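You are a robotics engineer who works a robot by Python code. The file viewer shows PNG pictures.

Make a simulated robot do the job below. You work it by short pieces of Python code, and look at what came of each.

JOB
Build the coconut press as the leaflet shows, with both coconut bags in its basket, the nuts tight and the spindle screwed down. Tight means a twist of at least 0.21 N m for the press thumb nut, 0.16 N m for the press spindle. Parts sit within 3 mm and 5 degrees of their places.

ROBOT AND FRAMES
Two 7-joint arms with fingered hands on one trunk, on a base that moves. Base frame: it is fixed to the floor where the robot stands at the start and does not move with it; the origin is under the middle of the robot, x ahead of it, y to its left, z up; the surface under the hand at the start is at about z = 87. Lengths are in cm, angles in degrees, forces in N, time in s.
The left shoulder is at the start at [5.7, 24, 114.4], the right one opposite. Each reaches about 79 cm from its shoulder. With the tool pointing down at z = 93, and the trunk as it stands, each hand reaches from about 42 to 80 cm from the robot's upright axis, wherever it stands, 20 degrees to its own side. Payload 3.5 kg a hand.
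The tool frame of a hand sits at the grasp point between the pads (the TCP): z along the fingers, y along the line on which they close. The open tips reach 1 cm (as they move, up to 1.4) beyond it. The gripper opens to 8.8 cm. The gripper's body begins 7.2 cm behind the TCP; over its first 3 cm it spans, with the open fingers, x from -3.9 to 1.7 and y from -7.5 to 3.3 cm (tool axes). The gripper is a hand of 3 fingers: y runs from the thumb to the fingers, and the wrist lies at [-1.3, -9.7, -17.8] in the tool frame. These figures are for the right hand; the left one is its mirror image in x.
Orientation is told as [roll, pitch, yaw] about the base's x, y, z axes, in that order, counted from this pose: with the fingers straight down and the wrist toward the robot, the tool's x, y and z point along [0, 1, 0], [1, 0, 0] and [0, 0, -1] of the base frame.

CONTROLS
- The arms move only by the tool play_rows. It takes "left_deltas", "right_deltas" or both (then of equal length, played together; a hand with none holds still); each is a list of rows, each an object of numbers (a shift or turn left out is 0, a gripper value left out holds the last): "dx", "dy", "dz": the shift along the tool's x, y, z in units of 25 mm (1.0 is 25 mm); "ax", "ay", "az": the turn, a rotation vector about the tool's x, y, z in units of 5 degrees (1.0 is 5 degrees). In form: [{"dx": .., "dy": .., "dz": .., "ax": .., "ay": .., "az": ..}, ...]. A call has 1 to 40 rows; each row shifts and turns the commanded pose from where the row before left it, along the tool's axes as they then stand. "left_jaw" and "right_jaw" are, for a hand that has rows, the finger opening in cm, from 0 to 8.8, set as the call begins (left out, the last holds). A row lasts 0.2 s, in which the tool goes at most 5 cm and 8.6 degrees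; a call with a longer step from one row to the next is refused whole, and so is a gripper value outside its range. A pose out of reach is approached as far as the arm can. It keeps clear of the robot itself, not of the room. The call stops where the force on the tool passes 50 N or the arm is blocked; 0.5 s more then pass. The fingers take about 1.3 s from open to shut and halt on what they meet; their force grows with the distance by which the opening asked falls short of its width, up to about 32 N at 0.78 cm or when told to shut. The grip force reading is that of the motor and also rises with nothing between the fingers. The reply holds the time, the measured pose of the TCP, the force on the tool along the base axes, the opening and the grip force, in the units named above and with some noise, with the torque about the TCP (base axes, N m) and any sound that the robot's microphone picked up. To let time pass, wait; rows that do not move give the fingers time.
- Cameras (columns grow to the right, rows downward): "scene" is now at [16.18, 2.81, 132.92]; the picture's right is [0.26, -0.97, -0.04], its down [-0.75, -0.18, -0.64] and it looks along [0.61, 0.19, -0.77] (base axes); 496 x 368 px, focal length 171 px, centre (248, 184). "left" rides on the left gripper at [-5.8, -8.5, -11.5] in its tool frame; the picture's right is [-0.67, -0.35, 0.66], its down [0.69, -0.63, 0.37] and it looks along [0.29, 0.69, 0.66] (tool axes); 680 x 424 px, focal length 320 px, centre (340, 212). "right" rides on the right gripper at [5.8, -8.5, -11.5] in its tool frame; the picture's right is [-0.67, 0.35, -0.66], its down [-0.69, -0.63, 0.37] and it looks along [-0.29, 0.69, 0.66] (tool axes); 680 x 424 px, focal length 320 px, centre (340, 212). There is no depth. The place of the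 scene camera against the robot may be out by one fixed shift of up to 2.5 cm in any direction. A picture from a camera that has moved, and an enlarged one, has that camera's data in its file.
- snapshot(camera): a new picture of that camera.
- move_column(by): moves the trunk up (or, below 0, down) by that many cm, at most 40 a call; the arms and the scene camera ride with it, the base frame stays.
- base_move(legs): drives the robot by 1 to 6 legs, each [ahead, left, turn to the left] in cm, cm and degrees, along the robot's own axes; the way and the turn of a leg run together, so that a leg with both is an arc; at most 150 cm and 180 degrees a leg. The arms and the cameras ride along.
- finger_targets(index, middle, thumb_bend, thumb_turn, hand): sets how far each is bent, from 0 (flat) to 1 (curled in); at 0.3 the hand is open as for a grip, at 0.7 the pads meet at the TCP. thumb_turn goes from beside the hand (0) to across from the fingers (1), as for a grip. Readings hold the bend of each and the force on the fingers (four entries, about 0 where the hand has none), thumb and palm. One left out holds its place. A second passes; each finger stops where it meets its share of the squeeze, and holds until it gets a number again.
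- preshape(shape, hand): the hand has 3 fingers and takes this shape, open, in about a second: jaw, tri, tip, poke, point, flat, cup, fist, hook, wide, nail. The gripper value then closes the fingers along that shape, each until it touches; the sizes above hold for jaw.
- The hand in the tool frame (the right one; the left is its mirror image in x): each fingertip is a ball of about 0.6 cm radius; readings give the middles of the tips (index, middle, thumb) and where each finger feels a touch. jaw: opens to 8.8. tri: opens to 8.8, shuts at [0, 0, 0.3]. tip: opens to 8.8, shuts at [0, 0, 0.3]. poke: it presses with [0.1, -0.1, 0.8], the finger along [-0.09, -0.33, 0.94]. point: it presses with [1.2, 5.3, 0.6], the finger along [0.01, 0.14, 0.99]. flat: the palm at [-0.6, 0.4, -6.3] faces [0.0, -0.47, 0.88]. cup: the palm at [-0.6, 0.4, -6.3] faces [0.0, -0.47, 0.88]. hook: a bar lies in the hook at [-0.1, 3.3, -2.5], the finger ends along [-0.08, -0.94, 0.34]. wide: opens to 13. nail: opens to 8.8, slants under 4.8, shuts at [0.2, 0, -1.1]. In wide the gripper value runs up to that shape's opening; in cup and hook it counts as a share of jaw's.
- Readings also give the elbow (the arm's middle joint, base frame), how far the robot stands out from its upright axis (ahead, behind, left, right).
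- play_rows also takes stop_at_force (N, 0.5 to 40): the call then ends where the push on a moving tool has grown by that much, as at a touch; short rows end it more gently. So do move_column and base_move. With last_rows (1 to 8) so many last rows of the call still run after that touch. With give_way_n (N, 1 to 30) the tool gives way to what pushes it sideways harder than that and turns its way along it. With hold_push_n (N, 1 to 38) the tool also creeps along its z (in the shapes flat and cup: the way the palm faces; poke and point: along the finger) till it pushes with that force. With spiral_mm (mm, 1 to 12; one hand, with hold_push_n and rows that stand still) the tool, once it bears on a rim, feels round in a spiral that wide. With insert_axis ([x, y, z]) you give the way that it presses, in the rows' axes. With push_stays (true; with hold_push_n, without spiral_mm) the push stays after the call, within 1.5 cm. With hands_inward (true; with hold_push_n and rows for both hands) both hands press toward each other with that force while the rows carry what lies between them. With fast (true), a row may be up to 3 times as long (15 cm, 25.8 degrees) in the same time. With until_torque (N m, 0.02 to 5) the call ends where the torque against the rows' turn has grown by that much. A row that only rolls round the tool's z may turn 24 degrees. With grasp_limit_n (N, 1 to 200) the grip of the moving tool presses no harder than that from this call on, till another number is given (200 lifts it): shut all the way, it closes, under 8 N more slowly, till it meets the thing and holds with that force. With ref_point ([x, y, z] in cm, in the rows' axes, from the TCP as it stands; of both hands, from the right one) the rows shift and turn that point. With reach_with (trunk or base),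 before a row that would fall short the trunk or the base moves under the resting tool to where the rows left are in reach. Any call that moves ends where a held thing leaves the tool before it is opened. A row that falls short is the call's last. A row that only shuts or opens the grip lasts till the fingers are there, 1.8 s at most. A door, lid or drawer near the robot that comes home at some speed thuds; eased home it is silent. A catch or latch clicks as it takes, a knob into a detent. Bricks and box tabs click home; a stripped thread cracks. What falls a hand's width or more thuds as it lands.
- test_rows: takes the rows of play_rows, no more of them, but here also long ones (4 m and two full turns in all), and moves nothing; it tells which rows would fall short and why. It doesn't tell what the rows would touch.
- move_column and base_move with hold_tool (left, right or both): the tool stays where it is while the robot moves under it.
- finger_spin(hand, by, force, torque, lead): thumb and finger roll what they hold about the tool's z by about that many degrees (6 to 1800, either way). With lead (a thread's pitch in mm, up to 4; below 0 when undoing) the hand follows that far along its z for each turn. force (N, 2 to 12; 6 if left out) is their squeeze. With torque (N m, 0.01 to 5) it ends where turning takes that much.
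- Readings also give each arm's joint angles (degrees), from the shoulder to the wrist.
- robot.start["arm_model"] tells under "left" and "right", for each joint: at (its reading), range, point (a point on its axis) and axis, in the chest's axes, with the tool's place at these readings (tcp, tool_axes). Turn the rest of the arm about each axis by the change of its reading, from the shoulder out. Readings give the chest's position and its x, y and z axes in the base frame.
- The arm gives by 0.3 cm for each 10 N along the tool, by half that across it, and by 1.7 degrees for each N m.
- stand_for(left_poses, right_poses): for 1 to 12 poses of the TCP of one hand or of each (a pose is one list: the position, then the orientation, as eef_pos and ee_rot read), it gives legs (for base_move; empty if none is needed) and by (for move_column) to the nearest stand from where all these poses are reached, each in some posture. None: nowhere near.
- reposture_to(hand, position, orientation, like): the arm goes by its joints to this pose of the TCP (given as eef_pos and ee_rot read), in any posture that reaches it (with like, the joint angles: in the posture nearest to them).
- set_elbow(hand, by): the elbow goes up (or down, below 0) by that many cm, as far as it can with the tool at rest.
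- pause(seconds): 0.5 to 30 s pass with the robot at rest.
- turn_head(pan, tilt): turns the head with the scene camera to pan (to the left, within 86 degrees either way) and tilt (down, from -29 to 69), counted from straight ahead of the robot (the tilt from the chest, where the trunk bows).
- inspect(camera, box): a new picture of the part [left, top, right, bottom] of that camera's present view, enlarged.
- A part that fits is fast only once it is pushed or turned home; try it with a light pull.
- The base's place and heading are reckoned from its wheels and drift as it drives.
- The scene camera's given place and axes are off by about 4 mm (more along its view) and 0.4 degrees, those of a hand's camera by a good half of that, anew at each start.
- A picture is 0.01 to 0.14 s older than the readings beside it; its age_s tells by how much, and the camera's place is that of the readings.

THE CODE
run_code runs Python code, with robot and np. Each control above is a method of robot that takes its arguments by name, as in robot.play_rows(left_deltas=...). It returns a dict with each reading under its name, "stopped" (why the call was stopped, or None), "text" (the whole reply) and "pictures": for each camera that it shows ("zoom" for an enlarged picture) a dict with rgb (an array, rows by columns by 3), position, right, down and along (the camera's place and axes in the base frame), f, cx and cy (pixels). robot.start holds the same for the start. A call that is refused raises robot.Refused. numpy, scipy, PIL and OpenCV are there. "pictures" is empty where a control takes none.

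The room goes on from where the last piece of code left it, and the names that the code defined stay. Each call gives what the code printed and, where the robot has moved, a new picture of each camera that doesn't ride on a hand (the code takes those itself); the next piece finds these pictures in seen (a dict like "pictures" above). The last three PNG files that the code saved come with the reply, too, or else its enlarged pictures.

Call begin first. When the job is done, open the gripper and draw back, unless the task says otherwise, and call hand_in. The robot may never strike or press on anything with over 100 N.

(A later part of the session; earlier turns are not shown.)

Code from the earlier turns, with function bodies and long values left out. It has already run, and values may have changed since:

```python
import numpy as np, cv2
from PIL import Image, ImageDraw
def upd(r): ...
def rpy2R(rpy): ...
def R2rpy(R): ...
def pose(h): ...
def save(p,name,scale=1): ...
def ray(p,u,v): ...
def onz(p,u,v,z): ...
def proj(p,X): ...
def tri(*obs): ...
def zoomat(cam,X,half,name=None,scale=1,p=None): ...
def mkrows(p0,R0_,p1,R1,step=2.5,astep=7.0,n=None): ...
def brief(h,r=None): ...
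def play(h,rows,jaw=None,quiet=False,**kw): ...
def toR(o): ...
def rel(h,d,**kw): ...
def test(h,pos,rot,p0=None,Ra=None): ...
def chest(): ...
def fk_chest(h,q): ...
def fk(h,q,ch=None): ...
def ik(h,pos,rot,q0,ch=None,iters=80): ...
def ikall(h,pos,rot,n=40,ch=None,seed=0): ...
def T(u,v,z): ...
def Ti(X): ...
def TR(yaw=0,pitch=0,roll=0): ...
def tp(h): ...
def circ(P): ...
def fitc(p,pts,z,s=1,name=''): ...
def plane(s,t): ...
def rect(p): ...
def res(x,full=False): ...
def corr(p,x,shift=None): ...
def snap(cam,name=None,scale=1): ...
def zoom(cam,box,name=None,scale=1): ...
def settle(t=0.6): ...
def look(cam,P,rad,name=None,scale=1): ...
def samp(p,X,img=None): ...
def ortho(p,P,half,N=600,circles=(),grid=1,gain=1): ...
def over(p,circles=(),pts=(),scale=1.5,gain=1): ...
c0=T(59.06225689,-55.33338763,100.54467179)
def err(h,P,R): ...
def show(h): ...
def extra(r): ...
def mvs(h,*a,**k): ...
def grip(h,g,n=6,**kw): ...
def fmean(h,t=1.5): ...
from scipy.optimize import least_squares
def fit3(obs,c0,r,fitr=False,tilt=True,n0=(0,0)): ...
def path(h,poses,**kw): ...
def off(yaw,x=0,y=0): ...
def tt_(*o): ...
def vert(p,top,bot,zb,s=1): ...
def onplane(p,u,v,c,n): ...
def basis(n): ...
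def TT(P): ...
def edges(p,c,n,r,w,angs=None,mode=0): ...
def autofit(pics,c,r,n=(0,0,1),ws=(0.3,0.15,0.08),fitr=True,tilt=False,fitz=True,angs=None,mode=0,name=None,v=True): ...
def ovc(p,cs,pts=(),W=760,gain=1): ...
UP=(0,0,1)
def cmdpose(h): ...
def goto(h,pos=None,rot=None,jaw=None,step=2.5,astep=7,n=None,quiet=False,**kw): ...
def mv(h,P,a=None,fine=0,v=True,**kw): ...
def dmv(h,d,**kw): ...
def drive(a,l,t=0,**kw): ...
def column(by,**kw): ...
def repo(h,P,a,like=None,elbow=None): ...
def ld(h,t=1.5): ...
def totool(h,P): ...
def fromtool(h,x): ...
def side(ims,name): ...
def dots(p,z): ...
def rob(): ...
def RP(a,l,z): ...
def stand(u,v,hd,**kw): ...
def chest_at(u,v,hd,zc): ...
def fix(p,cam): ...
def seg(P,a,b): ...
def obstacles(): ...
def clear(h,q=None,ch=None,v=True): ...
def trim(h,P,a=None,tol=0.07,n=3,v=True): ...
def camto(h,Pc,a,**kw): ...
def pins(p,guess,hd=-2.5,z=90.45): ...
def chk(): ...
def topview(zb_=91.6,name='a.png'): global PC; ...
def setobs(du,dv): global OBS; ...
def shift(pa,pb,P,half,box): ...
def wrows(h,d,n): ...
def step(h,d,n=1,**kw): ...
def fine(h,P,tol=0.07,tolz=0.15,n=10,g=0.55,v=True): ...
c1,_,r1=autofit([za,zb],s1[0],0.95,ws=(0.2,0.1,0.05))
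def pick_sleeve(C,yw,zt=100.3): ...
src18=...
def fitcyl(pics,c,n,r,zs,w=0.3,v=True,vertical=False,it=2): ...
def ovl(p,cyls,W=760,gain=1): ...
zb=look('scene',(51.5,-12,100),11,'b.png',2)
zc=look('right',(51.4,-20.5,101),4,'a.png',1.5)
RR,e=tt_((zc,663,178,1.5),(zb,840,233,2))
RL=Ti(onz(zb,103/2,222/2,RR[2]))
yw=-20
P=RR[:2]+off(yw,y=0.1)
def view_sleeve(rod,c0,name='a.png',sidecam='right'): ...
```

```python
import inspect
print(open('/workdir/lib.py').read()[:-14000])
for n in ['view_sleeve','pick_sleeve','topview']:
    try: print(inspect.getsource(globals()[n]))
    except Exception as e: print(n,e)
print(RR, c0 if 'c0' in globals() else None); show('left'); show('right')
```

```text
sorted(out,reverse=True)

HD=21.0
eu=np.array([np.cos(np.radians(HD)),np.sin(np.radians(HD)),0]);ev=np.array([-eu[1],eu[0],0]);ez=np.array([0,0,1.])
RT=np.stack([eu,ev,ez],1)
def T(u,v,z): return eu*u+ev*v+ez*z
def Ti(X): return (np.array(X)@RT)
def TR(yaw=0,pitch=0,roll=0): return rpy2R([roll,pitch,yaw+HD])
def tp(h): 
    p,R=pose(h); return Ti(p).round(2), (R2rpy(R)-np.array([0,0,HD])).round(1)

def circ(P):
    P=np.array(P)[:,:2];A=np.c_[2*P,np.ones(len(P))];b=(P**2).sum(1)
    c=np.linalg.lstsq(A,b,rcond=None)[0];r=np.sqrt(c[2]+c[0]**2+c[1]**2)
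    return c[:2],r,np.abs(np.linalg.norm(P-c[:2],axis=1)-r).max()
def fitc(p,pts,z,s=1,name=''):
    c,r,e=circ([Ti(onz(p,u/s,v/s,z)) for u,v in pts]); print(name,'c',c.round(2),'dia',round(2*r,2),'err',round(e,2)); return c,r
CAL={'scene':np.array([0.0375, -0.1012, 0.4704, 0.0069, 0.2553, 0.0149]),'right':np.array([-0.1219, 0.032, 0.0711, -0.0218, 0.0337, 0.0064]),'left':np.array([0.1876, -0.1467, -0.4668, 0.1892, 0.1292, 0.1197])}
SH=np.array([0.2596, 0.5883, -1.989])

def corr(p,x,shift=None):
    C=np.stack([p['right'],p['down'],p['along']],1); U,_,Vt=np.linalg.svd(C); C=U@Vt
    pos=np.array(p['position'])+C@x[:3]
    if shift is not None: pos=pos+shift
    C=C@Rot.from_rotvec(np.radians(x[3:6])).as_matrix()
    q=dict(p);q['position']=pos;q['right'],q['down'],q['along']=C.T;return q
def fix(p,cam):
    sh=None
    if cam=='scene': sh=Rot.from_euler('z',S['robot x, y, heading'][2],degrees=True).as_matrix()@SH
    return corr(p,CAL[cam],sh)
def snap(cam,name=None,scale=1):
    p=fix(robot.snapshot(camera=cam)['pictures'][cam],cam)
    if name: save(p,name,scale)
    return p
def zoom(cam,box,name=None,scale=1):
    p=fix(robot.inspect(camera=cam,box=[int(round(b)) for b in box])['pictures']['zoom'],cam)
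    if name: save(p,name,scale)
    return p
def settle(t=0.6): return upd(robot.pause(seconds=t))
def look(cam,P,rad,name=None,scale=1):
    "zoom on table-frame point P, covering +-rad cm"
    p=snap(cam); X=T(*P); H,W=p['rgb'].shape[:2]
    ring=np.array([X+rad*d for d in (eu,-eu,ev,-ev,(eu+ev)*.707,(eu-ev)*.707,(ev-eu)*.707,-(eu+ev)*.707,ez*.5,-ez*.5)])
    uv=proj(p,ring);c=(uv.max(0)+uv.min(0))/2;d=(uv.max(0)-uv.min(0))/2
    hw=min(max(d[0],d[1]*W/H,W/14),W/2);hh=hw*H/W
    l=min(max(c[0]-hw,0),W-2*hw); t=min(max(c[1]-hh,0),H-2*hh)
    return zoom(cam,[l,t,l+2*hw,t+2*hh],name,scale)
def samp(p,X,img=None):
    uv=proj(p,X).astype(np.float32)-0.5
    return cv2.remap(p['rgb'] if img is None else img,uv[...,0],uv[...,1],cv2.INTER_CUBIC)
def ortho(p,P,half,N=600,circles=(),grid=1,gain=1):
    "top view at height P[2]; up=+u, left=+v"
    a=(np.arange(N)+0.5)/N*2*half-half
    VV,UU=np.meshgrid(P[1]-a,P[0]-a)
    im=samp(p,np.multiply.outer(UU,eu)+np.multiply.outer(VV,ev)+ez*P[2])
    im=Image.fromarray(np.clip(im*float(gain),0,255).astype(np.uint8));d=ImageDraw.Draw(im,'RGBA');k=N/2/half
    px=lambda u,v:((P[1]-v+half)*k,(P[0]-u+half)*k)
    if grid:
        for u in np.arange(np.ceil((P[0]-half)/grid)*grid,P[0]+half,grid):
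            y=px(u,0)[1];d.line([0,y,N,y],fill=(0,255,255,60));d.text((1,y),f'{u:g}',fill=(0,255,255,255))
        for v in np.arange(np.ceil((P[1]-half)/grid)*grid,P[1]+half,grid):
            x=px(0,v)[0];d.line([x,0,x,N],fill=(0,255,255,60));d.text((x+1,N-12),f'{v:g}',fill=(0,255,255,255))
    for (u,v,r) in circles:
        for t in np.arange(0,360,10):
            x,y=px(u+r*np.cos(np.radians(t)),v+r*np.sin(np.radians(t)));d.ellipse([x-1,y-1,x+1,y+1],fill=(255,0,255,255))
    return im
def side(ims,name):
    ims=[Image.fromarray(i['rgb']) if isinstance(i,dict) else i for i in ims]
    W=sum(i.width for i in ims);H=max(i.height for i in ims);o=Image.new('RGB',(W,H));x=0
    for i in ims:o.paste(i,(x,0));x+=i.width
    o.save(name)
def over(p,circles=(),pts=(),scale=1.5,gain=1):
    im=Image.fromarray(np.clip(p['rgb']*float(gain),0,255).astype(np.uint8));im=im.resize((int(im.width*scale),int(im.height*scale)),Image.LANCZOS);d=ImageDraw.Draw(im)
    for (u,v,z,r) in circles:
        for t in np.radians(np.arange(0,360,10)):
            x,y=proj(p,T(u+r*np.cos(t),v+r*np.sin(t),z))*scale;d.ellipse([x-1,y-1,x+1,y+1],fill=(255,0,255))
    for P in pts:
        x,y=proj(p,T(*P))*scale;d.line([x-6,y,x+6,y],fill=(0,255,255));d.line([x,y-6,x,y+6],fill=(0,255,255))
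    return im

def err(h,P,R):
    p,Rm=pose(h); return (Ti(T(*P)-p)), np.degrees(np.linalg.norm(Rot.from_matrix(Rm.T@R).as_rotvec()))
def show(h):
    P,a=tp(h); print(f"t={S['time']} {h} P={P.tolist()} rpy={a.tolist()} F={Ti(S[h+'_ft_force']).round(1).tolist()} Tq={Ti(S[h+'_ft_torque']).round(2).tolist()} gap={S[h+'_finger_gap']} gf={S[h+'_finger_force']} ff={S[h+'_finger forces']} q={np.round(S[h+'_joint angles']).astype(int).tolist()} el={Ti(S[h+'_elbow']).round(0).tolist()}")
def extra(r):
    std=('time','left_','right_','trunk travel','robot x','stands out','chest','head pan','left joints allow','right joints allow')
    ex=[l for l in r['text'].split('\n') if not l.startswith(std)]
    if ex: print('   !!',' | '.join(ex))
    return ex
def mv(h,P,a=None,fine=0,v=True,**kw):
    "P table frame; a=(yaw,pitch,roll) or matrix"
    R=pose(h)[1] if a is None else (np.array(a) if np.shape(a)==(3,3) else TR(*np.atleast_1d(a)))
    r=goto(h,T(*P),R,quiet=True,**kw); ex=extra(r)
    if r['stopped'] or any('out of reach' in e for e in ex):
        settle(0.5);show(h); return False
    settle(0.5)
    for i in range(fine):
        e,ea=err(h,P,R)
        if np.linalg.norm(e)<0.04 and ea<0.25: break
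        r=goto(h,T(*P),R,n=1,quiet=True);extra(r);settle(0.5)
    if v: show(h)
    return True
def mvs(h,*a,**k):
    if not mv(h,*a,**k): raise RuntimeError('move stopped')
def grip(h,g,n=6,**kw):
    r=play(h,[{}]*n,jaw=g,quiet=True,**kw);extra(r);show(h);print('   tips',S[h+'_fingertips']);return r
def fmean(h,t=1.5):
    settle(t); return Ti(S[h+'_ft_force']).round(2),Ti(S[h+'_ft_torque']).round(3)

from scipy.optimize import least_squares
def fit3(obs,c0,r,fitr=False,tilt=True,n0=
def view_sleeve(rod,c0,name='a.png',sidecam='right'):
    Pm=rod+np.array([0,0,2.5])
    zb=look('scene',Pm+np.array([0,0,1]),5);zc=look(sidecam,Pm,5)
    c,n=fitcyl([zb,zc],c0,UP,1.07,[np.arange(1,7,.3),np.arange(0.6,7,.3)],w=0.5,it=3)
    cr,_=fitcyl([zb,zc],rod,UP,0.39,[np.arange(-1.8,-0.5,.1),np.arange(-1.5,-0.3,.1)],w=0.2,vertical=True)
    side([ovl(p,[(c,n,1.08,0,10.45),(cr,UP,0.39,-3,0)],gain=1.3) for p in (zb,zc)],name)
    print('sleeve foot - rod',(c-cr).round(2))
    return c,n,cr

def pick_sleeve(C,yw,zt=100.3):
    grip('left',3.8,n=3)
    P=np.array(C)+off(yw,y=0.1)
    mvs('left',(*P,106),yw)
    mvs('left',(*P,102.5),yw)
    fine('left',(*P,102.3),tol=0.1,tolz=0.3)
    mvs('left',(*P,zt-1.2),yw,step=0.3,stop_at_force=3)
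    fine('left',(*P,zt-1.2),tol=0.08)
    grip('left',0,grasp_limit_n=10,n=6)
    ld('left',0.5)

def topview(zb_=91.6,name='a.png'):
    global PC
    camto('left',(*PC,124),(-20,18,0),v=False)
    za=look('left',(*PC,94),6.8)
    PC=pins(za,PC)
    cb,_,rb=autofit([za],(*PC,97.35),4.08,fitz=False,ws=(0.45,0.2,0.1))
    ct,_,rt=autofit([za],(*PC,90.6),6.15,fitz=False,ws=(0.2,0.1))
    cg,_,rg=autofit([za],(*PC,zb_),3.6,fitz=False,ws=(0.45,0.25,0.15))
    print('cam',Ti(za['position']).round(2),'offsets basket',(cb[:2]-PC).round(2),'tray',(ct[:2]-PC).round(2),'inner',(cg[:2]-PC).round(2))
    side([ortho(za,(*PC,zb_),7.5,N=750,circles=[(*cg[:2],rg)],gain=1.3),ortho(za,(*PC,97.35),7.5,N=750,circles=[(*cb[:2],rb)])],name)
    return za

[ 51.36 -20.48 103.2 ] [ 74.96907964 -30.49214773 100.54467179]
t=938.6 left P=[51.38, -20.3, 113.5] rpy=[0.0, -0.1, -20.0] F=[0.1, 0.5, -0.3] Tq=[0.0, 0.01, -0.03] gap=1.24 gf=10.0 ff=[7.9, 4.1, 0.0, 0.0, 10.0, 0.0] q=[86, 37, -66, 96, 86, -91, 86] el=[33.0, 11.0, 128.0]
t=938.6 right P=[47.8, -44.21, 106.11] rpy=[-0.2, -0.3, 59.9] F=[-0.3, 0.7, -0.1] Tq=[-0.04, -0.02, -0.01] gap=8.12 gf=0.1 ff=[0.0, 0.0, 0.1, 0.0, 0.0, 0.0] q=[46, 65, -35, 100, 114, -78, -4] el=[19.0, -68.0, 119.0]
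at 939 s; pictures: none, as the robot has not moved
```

```python
P0=Ti(pose('left')[0])
fine('left',P0+np.array([-0.14,-0.40,-0.7]),tol=0.05)
P1=Ti(pose('left')[0]);print(P1)
c,n,cr=view_sleeve(RR,np.array([RR[0],RR[1],P1[2]-9.15]))
```

```text
fine 8 err [-0.03  0.03 -0.05]
[ 51.26646119 -20.72907275 112.85      ]
cyl c [ 51.35 -20.4  103.7 ] slope [-0.009 -0.036] dia 2.13 n [20, 7] res [-0.0, -0.0]
cyl c [ 51.36 -20.52 103.2 ] slope [0. 0.] dia 0.75 n [2, 12] res [-0.04, 0.0]
sleeve foot - rod [-0.02  0.13  0.5 ]
at 946 s; pictures: scene, a.png
```

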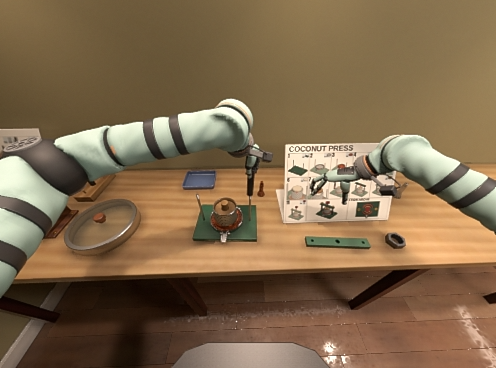

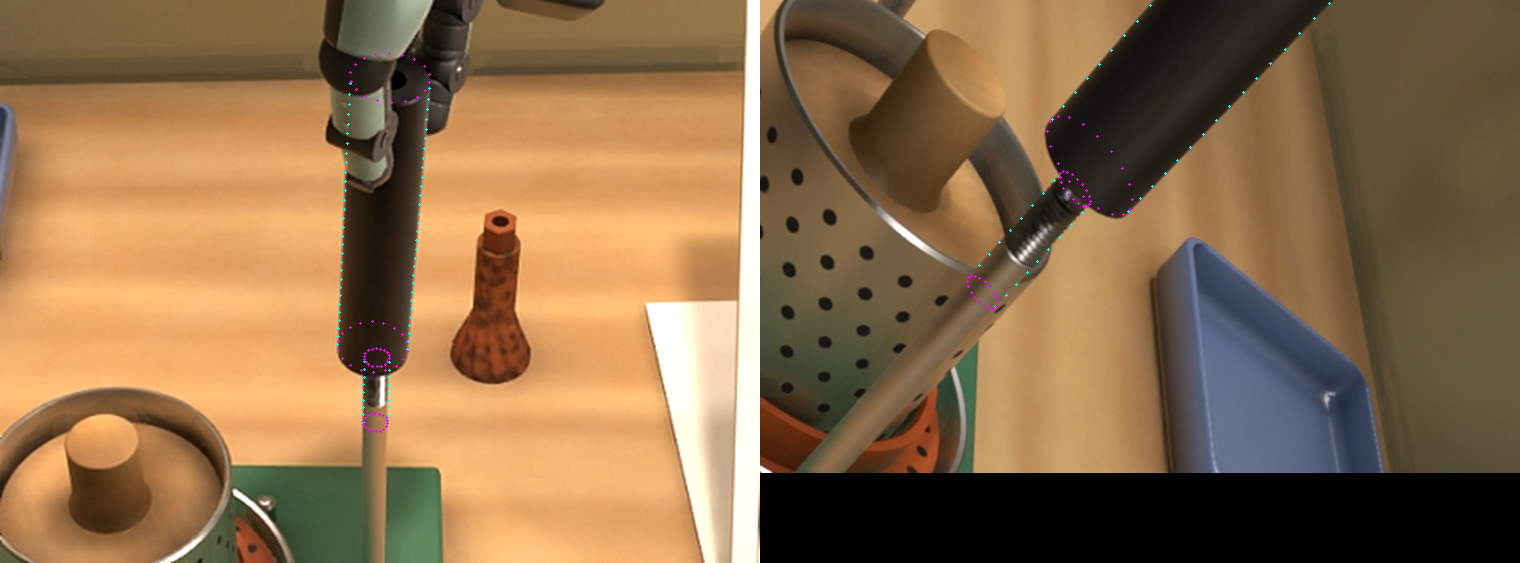

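```python
Q=P1+np.array([0.02,-0.11,0])
fine('left',Q,tol=0.05)
for k in range(4):
    r=step('left',(0,0,-0.4),2,stop_at_force=2.5);settle(0.4);show('left')
    if r['stopped']: break
    e=Q[:2]-Ti(pose('left')[0])[:2]
    if np.linalg.norm(e)>0.08: fine('left',(*Q[:2],Ti(pose('left')[0])[2]),tol=0.06,tolz=0.3)
ld('left',1)
zb=look('scene',RR+np.array([0,0,3]),5);zc=look('right',RR+np.array([0,0,2]),5);side([ovl(zb,[]),ovl(zc,[])],'a.png')
```

```text
fine 2 err [ 0.01 -0.01  0.02]
Traceback (most recent call last):
  File "code118", line 4, in <module>
    r=step('left',(0,0,-0.4),2,stop_at_force=2.5);settle(0.4);show('left')
                                                  ~~~~~~^^^^^
Refused: 0.4 is not a number from 0.5 to 30
at 949 s; pictures: scene
```

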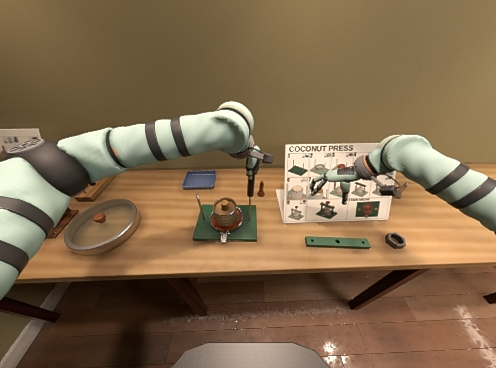

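```python
for k in range(3):
    settle(0.5);show('left')
    e=Q[:2]-Ti(pose('left')[0])[:2]
    if np.linalg.norm(e)>0.08: fine('left',(*Q[:2],Ti(pose('left')[0])[2]),tol=0.06,tolz=0.3)
    r=step('left',(0,0,-0.4),2,stop_at_force=2.5)
    if r['stopped']: break
ld('left',1);show('left')
zb=look('scene',RR+np.array([0,0,3]),5);zc=look('right',RR+np.array([0,0,2]),5);side([ovl(zb,[]),ovl(zc,[])],'a.png')
```

```text
t=949.2 left P=[51.51, -20.75, 112.39] rpy=[0.0, -0.1, -20.0] F=[0.3, -0.1, -0.5] Tq=[-0.01, 0.01, 0.0] gap=1.18 gf=10.1 ff=[6.8, 4.1, 0.0, 0.1, 9.4, 0.0] q=[86, 36, -66, 96, 85, -90, 87] el=[34.0, 11.0, 128.0]
fine 2 err [ 0.06 -0.02  0.02]
t=952.4 left P=[51.25, -21.01, 112.05] rpy=[0.0, -0.1, -20.0] F=[-0.3, 0.4, -0.1] Tq=[-0.0, -0.03, -0.02] gap=1.17 gf=9.6 ff=[6.9, 4.1, 0.0, 0.1, 9.3, 0.0] q=[85, 36, -66, 96, 84, -90, 87] el=[33.0, 11.0, 128.0]
fine 9 err [ 0.03 -0.12  0.02]
t=963.2 left P=[51.29, -20.75, 111.6] rpy=[0.0, -0.1, -20.0] F=[0.2, -0.2, -0.2] Tq=[0.01, 0.02, 0.03] gap=1.22 gf=10.4 ff=[6.3, 3.8, 0.1, 0.1, 9.0, 0.0] q=[85, 36, -67, 97, 84, -90, 87] el=[34.0, 11.0, 127.0]
fine 2 err [-0.04  0.04 -0.09]
meanF [ 0.01  0.03 -0.16] Tq [0.04 0.02 0.  ] ff [7.0, 4.9, 0.0, 0.0, 9.6, 0.0] touch [[-0.4, 0.87, 0.43], [0.6, 0.88, 0.34], [-0.02, -1.1, 0.31]]
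t=966.6 left P=[51.27, -20.9, 111.26] rpy=[0.0, -0.1, -20.0] F=[-0.5, -0.8, -0.4] Tq=[0.04, 0.02, 0.0] gap=1.22 gf=9.7 ff=[7.0, 4.9, 0.0, 0.0, 9.6, 0.0] q=[84, 36, -67, 97, 83, -89, 87] el=[33.0, 11.0, 127.0]
at 967 s; pictures: scene, a.png
```

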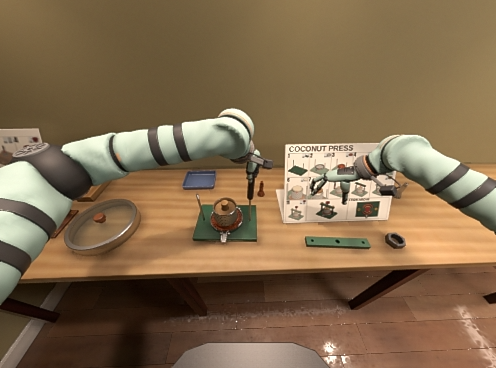

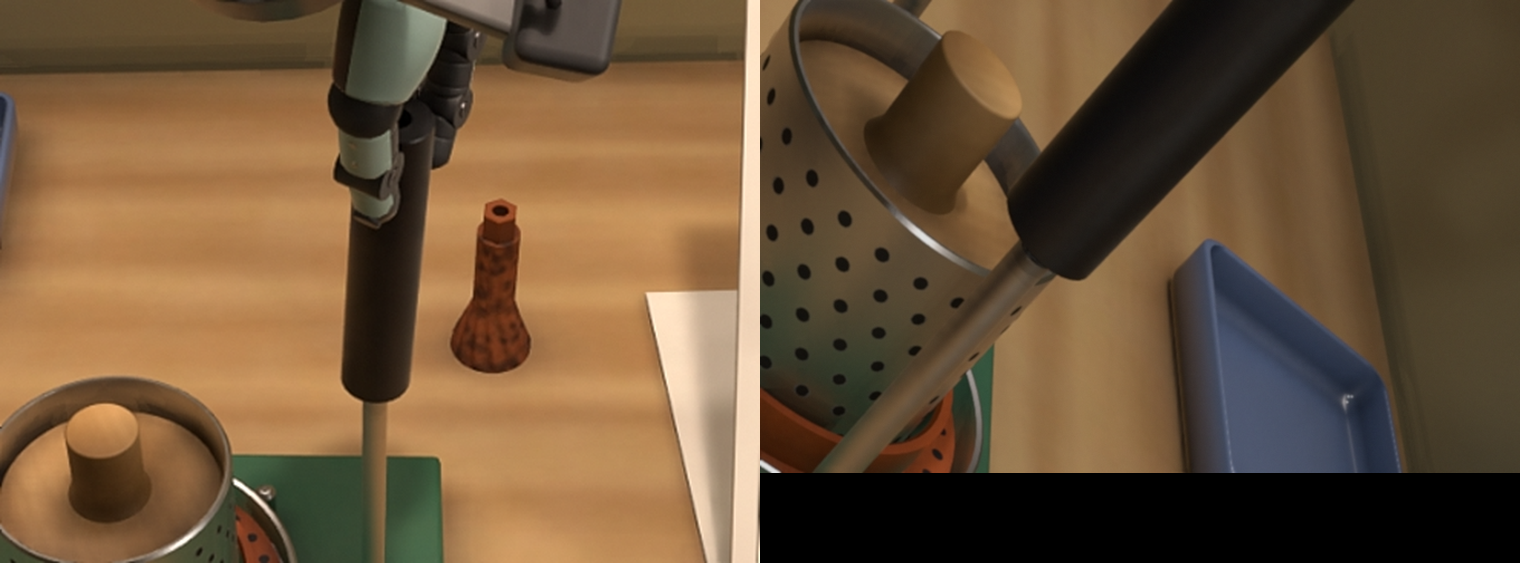

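```python
for z,xy in ((109,(51.30,-20.78)),(106,(51.33,-20.66)),(103,(51.36,-20.55)),(100,(51.36,-20.52))):
    ok=mv('left',(*xy,z),-20,step=0.4,stop_at_force=5)
    if not ok: break
ld('left',1);clear('left')
zb=look('scene',RR+np.array([0,0,-6]),9);zc=look('right',RR+np.array([0,0,-6]),9);side([ovl(zb,[]),ovl(zc,[])],'a.png')
```

```text
t=968.8 left P=[51.33, -20.83, 108.98] rpy=[0.0, -0.1, -20.0] F=[1.5, 0.4, 1.7] Tq=[-0.02, -0.05, -0.03] gap=1.22 gf=10.1 ff=[6.6, 5.5, 0.0, 0.0, 9.4, 0.0] q=[82, 35, -68, 96, 80, -88, 87] el=[33.0, 11.0, 125.0]
t=971.3 left P=[51.29, -20.63, 105.98] rpy=[0.0, -0.1, -20.0] F=[-0.1, 0.8, 0.0] Tq=[0.02, 0.0, 0.0] gap=1.28 gf=10.3 ff=[5.0, 4.4, 0.0, 0.0, 9.8, 0.1] q=[79, 34, -69, 96, 75, -85, 87] el=[33.0, 11.0, 124.0]
t=973.7 left P=[51.25, -20.65, 102.86] rpy=[0.0, -0.1, -20.0] F=[1.3, 0.3, 0.0] Tq=[0.01, 0.02, 0.02] gap=1.24 gf=10.1 ff=[5.1, 4.4, 0.0, 0.0, 8.6, 0.0] q=[76, 33, -70, 95, 70, -82, 86] el=[32.0, 11.0, 122.0]
t=976.2 left P=[51.24, -20.7, 99.88] rpy=[0.0, -0.1, -20.0] F=[2.2, 0.2, 0.0] Tq=[-0.01, -0.02, 0.02] gap=1.26 gf=10.2 ff=[5.5, 5.5, 0.1, 0.0, 8.6, 0.1] q=[73, 32, -72, 94, 66, -80, 86] el=[32.0, 11.0, 120.0]
meanF [2.28 0.49 0.04] Tq [-0.    0.02  0.  ] ff [5.5, 5.5, 0.1, 0.0, 8.6, 0.0] touch [[-0.62, 0.85, 0.32], [0.66, 0.91, 0.39], [0.16, -1.16, 0.29]]
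   clear [(1.8, 'hand', 'rods'), (6.2, 'wrist', 'rods'), (10.7, 'camarm', 'rods'), (11.7, 'cam', 'rods')]
at 977 s; pictures: scene, a.png
```

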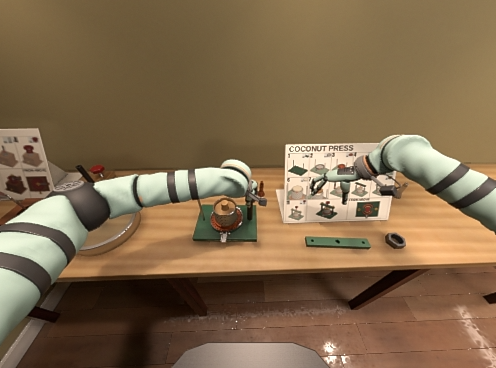

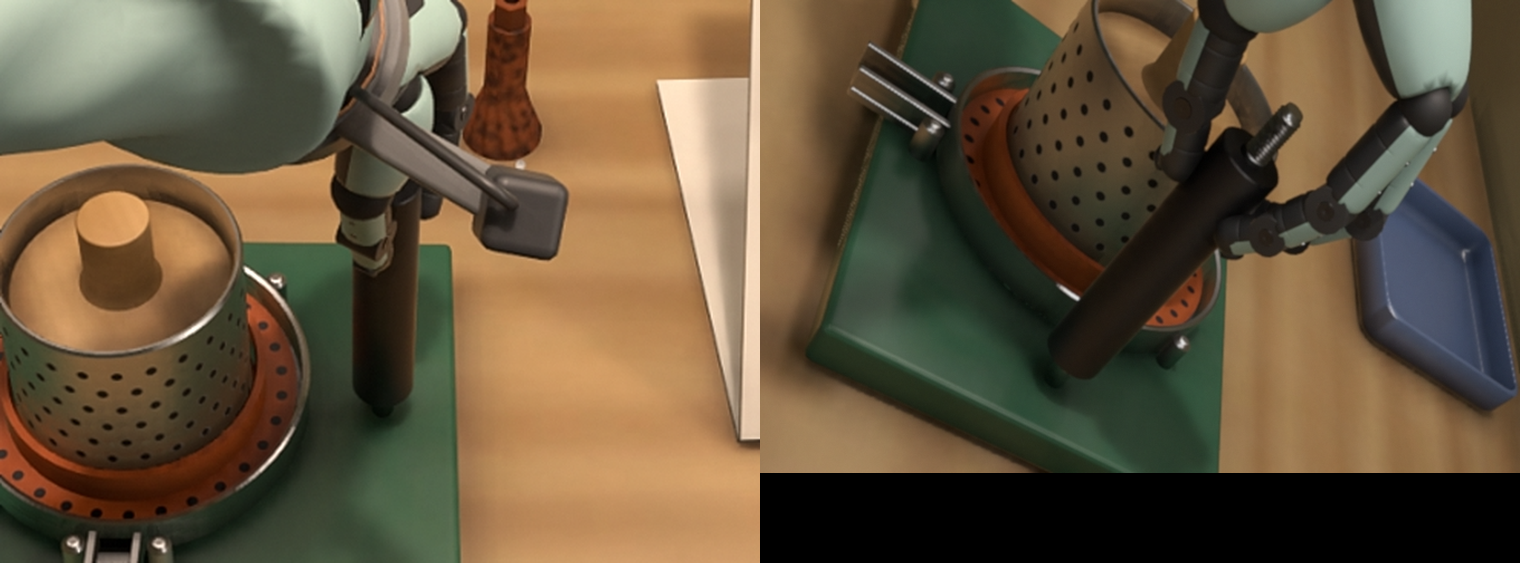

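```python
step('left',(0.12,0.08,0),1);settle(0.5);show('left')
r=step('left',(0,0,-2.4),12,stop_at_force=3);ld('left',1);show('left')
zb=look('scene',RR+np.array([0,0,-6]),9);zc=look('right',RR+np.array([0,0,-6]),9);side([ovl(zb,[]),ovl(zc,[])],'a.png')
```

```text
t=978.3 left P=[51.44, -20.48, 99.95] rpy=[0.0, -0.1, -20.0] F=[-1.0, -0.8, -0.2] Tq=[0.0, 0.01, 0.0] gap=1.27 gf=10.1 ff=[5.6, 4.4, 0.0, 0.1, 9.4, 0.1] q=[73, 32, -72, 93, 66, -80, 85] el=[32.0, 11.0, 120.0]
   !! stopped in row 10 (left hand): the force on the tool changed by as much as was asked; the commanded pose now lies on the row's line, as far along as the tool got
meanF [-0.32  0.34  0.6 ] Tq [-0.02  0.01 -0.05] ff [7.0, 6.2, 0.0, 0.0, 10.1, 0.1] touch [[-0.55, 0.86, 0.36], [0.57, 0.85, 0.29], [0.09, -1.13, 0.36]]
t=981.9 left P=[51.46, -20.67, 98.42] rpy=[0.0, -0.1, -20.0] F=[0.0, 1.5, 0.9] Tq=[-0.02, 0.01, -0.05] gap=1.2 gf=10.1 ff=[7.0, 6.2, 0.0, 0.0, 10.1, 0.1] q=[71, 31, -72, 92, 64, -78, 85] el=[32.0, 11.0, 119.0]
at 982 s; pictures: scene, a.png
```

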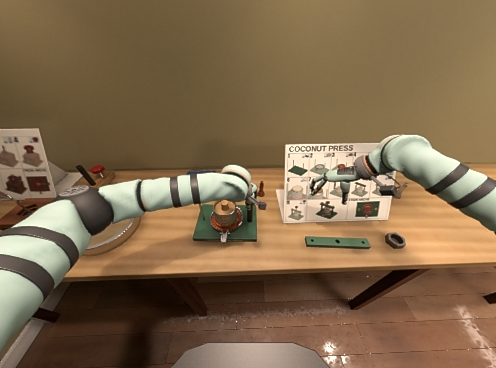

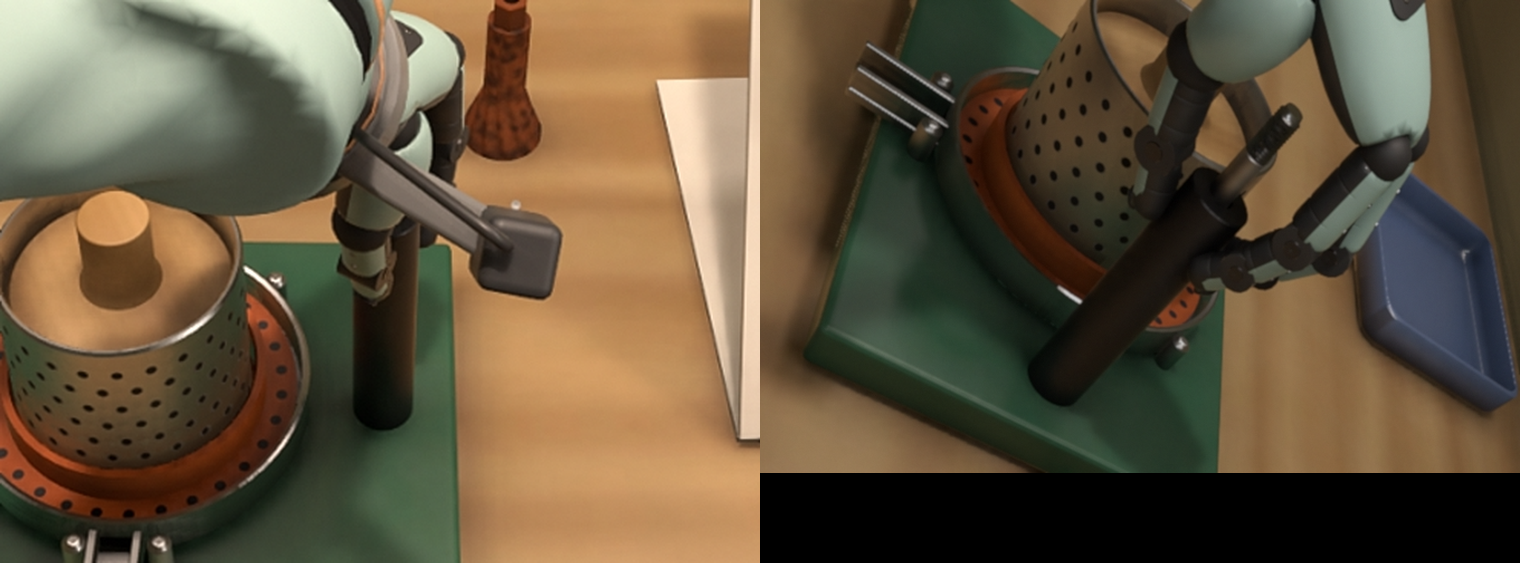

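```python
grip('left',4.0,n=5);settle(0.5)
mvs('left',(51.4,-20.55,108),-20,step=0.6,stop_at_force=5)
mvs('left',(51.4,-20.55,116),-20)
zb=look('scene',RR+np.array([0,0,-6]),9);zc=look('right',RR+np.array([0,0,-6]),9)
side([ovl(p,[((RR[0],RR[1],89.1),UP,1.08,0,10.45)]) for p in (zb,zc)],'a.png')
```

```text
t=984.0 left P=[51.48, -20.67, 98.39] rpy=[0.0, -0.1, -20.0] F=[-0.4, 0.5, -0.7] Tq=[0.01, 0.02, 0.01] gap=4.03 gf=0.0 ff=[0.0, 0.0, 0.0, 0.1, 0.0, 0.0] q=[71, 31, -72, 92, 64, -78, 85] el=[32.0, 11.0, 119.0]
   tips [[-0.75, 2.58, 0.3], [0.76, 2.56, 0.23], [-0.03, -2.7, 0.23]]
t=989.5 left P=[51.47, -20.41, 107.95] rpy=[-0.1, 0.4, -19.9] F=[0.4, 0.8, 0.2] Tq=[0.03, -0.01, 0.02] gap=4.03 gf=0.0 ff=[0.0, 0.0, 0.1, 0.1, 0.1, 0.0] q=[80, 35, -67, 96, 79, -87, 86] el=[33.0, 11.0, 125.0]
t=991.3 left P=[51.45, -20.45, 115.97] rpy=[-0.1, 0.4, -19.9] F=[-1.0, -0.1, 0.0] Tq=[0.0, 0.01, -0.02] gap=4.03 gf=0.0 ff=[0.0, 0.0, 0.1, 0.0, 0.1, 0.0] q=[89, 37, -64, 95, 90, -93, 85] el=[33.0, 11.0, 130.0]
at 991 s; pictures: scene, a.png
```

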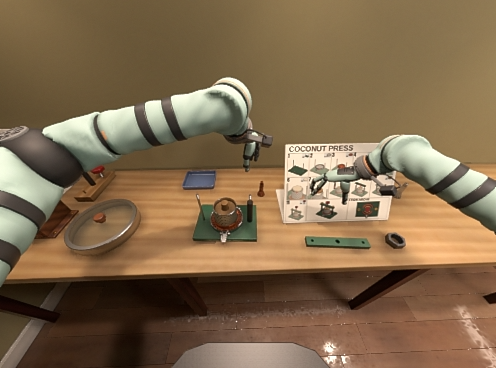

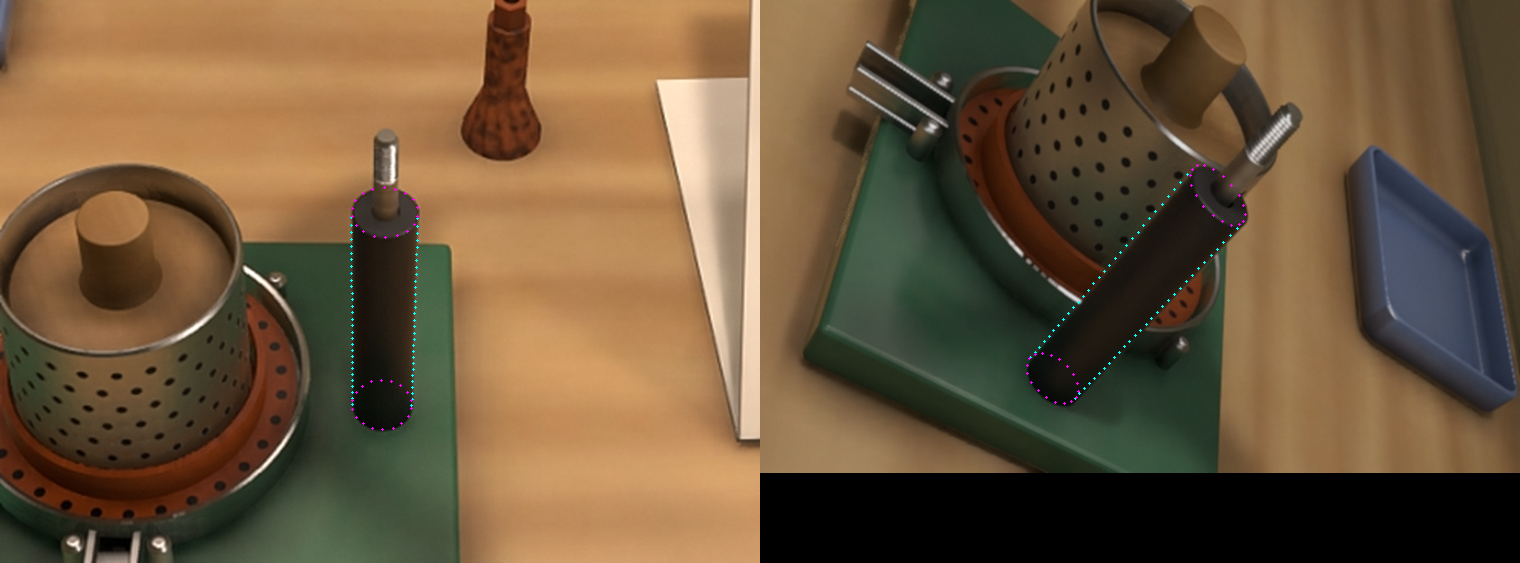

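```python
mvs('right',(44,-44,120),45)
mvs('left',(50,-5,120),-20)
clear('left');clear('right')
print(rob())
stand(9,28,0)
r=robot.turn_head(pan=20,tilt=42);upd(r);settle(0.6);show('left');show('right')
snap('scene','a.png',2)
```

```text
t=993.6 right P=[43.95, -44.06, 119.93] rpy=[-0.2, -0.1, 45.0] F=[0.6, -0.2, 0.3] Tq=[-0.02, -0.0, 0.01] gap=8.12 gf=0.0 ff=[0.0, 0.0, 0.0, 0.0, 0.0, 0.0] q=[60, 80, -34, 113, 122, -84, 27] el=[17.0, -70.0, 129.0]
t=996.0 left P=[49.85, -4.72, 119.92] rpy=[-0.1, 0.4, -19.9] F=[-0.2, 0.5, -0.2] Tq=[-0.01, 0.01, -0.03] gap=4.03 gf=0.1 ff=[0.0, 0.0, 0.0, 0.0, 0.0, 0.0] q=[82, 64, -55, 109, 102, -90, 72] el=[27.0, 24.0, 132.0]
   clear [(21.5, 'hand', 'rods'), (25.6, 'wrist', 'rods'), (29.6, 'cam', 'rods'), (29.9, 'camarm', 'rods')]
   clear [(22.5, 'hand', 'leaflet'), (24.1, 'hand', 'strut'), (27.0, 'wrist', 'leaflet'), (29.6, 'wrist', 'strut')]
(array([ -0.63329907, -19.64806179]), -1.1000000000000014)
robot (array([ 9.13612672, 28.34882164]), 0.5) stop None
t=1001.8 left P=[58.86, 44.17, 119.95] rpy=[-0.2, 0.5, -18.6] F=[-1.0, 0.1, -1.1] Tq=[-0.0, -0.01, 0.04] gap=4.03 gf=0.1 ff=[0.1, 0.2, 0.0, 0.1, 0.0, 0.0] q=[82, 64, -55, 109, 102, -90, 72] el=[35.0, 72.0, 131.0]
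t=1001.8 right P=[53.79, 4.71, 119.94] rpy=[-0.1, -0.1, 46.4] F=[0.2, -0.2, -0.5] Tq=[0.0, -0.02, -0.01] gap=8.12 gf=0.1 ff=[0.0, 0.0, 0.0, 0.0, 0.0, 0.0] q=[60, 80, -34, 113, 122, -84, 27] el=[28.0, -22.0, 129.0]
at 1002 s; pictures: scene, a.png
```

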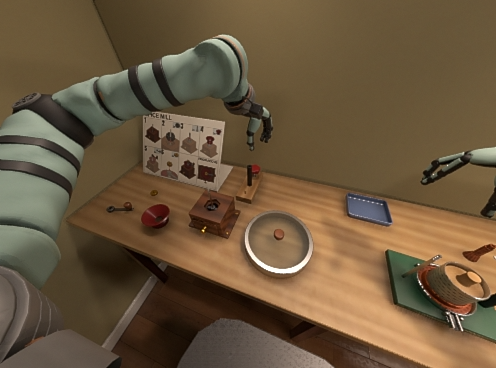

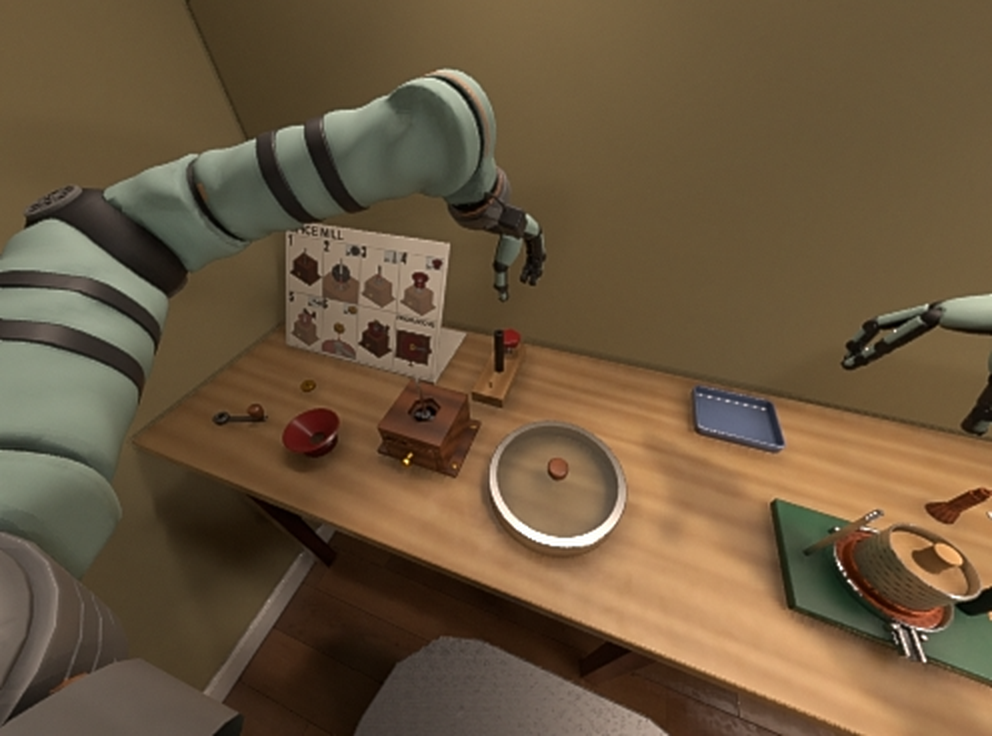

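```python
C2=np.array([72.05,51.2])
mvs('left',(*C2,110),-40)
za=look('left',(*C2,97),6);zb=look('scene',(*C2,97),6)
c,n=fitcyl([za,zb],(*C2,100.25),UP,1.07,[np.arange(-8,-1.5,.3)]*2,w=0.9,it=4,vertical=True)
side([ovl(p,[(c,n,1.08,-10.45,0)],gain=1.4) for p in (za,zb)],'a.png')
```

```text
t=1004.4 left P=[72.29, 51.35, 110.07] rpy=[0.0, -0.4, -40.0] F=[0.2, -0.8, 0.5] Tq=[0.04, -0.01, 0.0] gap=4.03 gf=0.1 ff=[0.0, 0.0, 0.0, 0.1, 0.0, 0.0] q=[70, 48, -47, 63, 106, -76, 4] el=[38.0, 67.0, 123.0]
cyl c [ 71.93  51.55 100.25] slope [0. 0.] dia 2.2 n [16, 20] res [0.0, -0.0]
at 1004 s; pictures: scene, a.png
```

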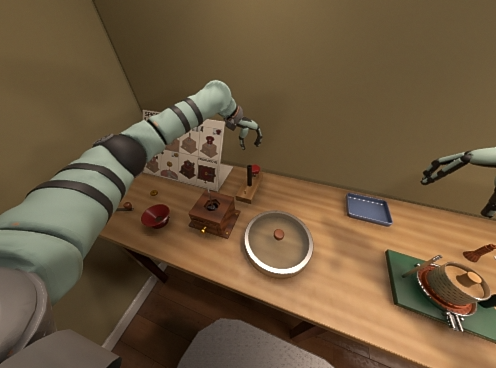

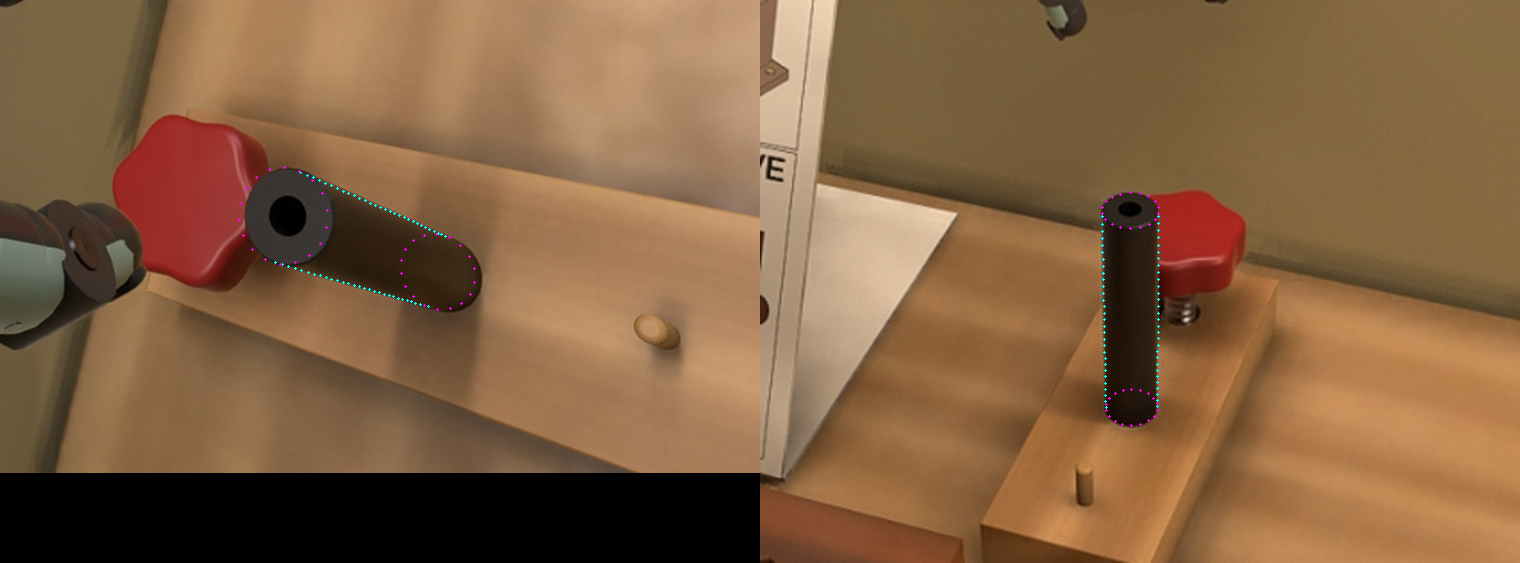

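```python
C2=np.array([71.8,51.55])
pick_sleeve(C2,-40)
za=look('left',(*C2,97),6);zb=look('scene',(*C2,97),6)
side([ovl(p,[((*C2,100.25),UP,1.08,-10.45,0)],gain=1.4) for p in (za,zb)],'a.png')
```

```text
t=1005.1 left P=[72.28, 51.36, 110.09] rpy=[0.0, -0.4, -40.0] F=[-0.4, -0.2, -0.6] Tq=[-0.04, -0.01, -0.03] gap=3.87 gf=0.1 ff=[0.1, 0.0, 0.0, 0.0, 0.0, 0.1] q=[70, 48, -47, 63, 106, -76, 4] el=[38.0, 67.0, 123.0]
   tips [[-0.71, 2.52, 0.34], [0.68, 2.47, 0.3], [-0.02, -2.64, 0.25]]
t=1006.5 left P=[72.02, 51.62, 106.03] rpy=[0.0, -0.4, -40.0] F=[-0.4, 0.0, 0.1] Tq=[0.03, 0.01, 0.0] gap=3.87 gf=0.1 ff=[0.0, 0.0, 0.1, 0.1, 0.1, 0.1] q=[66, 47, -47, 63, 103, -72, 1] el=[37.0, 68.0, 121.0]
t=1007.8 left P=[72.02, 51.42, 102.56] rpy=[0.0, -0.4, -40.0] F=[0.2, -0.1, -0.7] Tq=[-0.02, -0.0, -0.01] gap=3.87 gf=0.2 ff=[0.0, 0.1, 0.0, 0.0, 0.1, 0.1] q=[63, 45, -47, 62, 101, -68, -2] el=[37.0, 67.0, 120.0]
fine 2 err [-0.    0.04 -0.08]
t=1012.7 left P=[71.92, 51.37, 99.2] rpy=[0.0, -0.4, -40.0] F=[-0.3, 0.2, -0.1] Tq=[0.0, 0.0, -0.02] gap=3.87 gf=0.0 ff=[0.1, 0.0, 0.0, 0.0, 0.0, 0.0] q=[61, 43, -47, 60, 99, -65, -5] el=[37.0, 67.0, 118.0]
fine 2 err [-0.02  0.06 -0.05]
t=1017.0 left P=[71.9, 51.42, 99.14] rpy=[0.1, -0.3, -40.0] F=[-0.3, 0.3, 0.0] Tq=[-0.03, 0.02, 0.02] gap=1.55 gf=9.4 ff=[3.6, 4.0, 0.0, 0.0, 8.5, 0.0] q=[60, 43, -47, 60, 99, -65, -5] el=[37.0, 67.0, 118.0]
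   tips [[-0.87, 1.11, 0.35], [0.81, 1.18, 0.28], [-0.11, -1.55, 0.18]]
meanF [-0.48  0.39 -0.3 ] Tq [0.01 0.06 0.02] ff [3.7, 4.0, 0.0, 0.1, 8.3, 0.0] touch [[-0.64, 0.79, 0.37], [0.57, 0.77, 0.35], [-0.01, -1.21, 0.17]]
at 1018 s; pictures: scene, a.png
```

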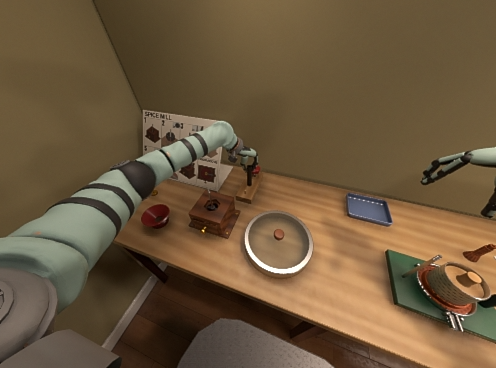

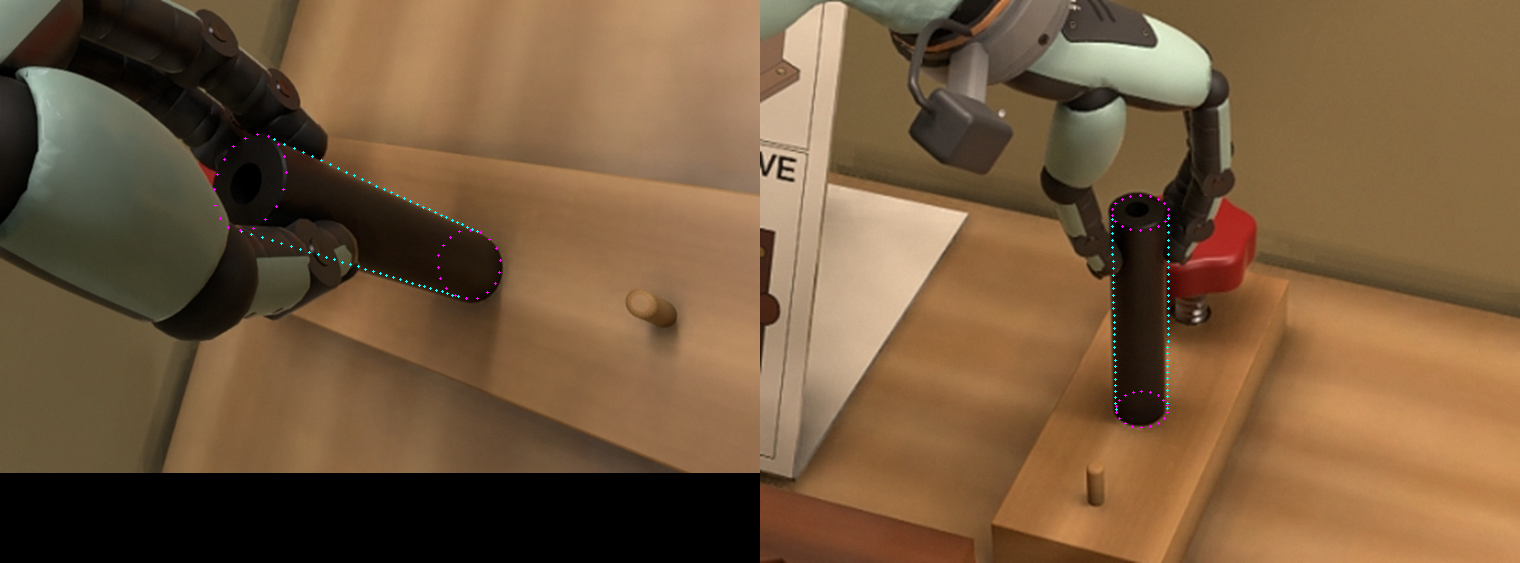

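```python
P=Ti(pose('left')[0])
mvs('left',P+np.array([0,0,3.5]),-40,step=0.3,stop_at_force=6)
mvs('left',P+np.array([0,0,8]),-40,step=0.8)
ld('left',0.8)
mvs('left',(62,46,120),-25,step=1.5)
ld('left',0.8)
zb=look('scene',(62,46,116),8,'a.png')
```

```text
t=1020.7 left P=[71.87, 51.47, 102.8] rpy=[0.1, -0.2, -40.0] F=[-0.4, -0.0, -0.6] Tq=[0.01, 0.02, -0.02] gap=1.35 gf=9.6 ff=[4.9, 5.5, 0.1, 0.0, 8.8, 0.0] q=[63, 45, -46, 63, 100, -69, -1] el=[37.0, 68.0, 120.0]
t=1022.8 left P=[71.9, 51.4, 107.34] rpy=[0.1, -0.3, -40.1] F=[-0.0, 0.8, -0.8] Tq=[0.0, 0.01, -0.06] gap=1.43 gf=10.2 ff=[4.9, 5.0, 0.0, 0.0, 9.1, 0.0] q=[67, 48, -46, 64, 104, -74, 3] el=[38.0, 68.0, 122.0]
meanF [ 0.04 -0.28 -0.37] Tq [ 0.01 -0.01  0.05] ff [5.0, 5.1, 0.0, 0.0, 9.1, 0.0] touch [[-0.59, 0.74, 0.29], [0.65, 0.89, 0.31], [-0.05, -1.22, 0.22]]
t=1026.9 left P=[61.82, 46.06, 119.97] rpy=[0.0, 0.1, -25.0] F=[-0.4, 0.1, 0.4] Tq=[0.01, -0.0, -0.04] gap=1.43 gf=9.9 ff=[5.0, 5.4, 0.0, 0.0, 9.1, 0.1] q=[79, 63, -52, 101, 103, -86, 55] el=[35.0, 72.0, 130.0]
meanF [-0.03 -0.43 -0.54] Tq [-0.04 -0.04  0.02] ff [5.0, 5.3, 0.0, 0.1, 9.0, 0.1] touch [[-0.54, 0.76, 0.31], [0.61, 0.95, 0.21], [0.04, -1.24, 0.28]]
at 1028 s; pictures: scene, a.png
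```

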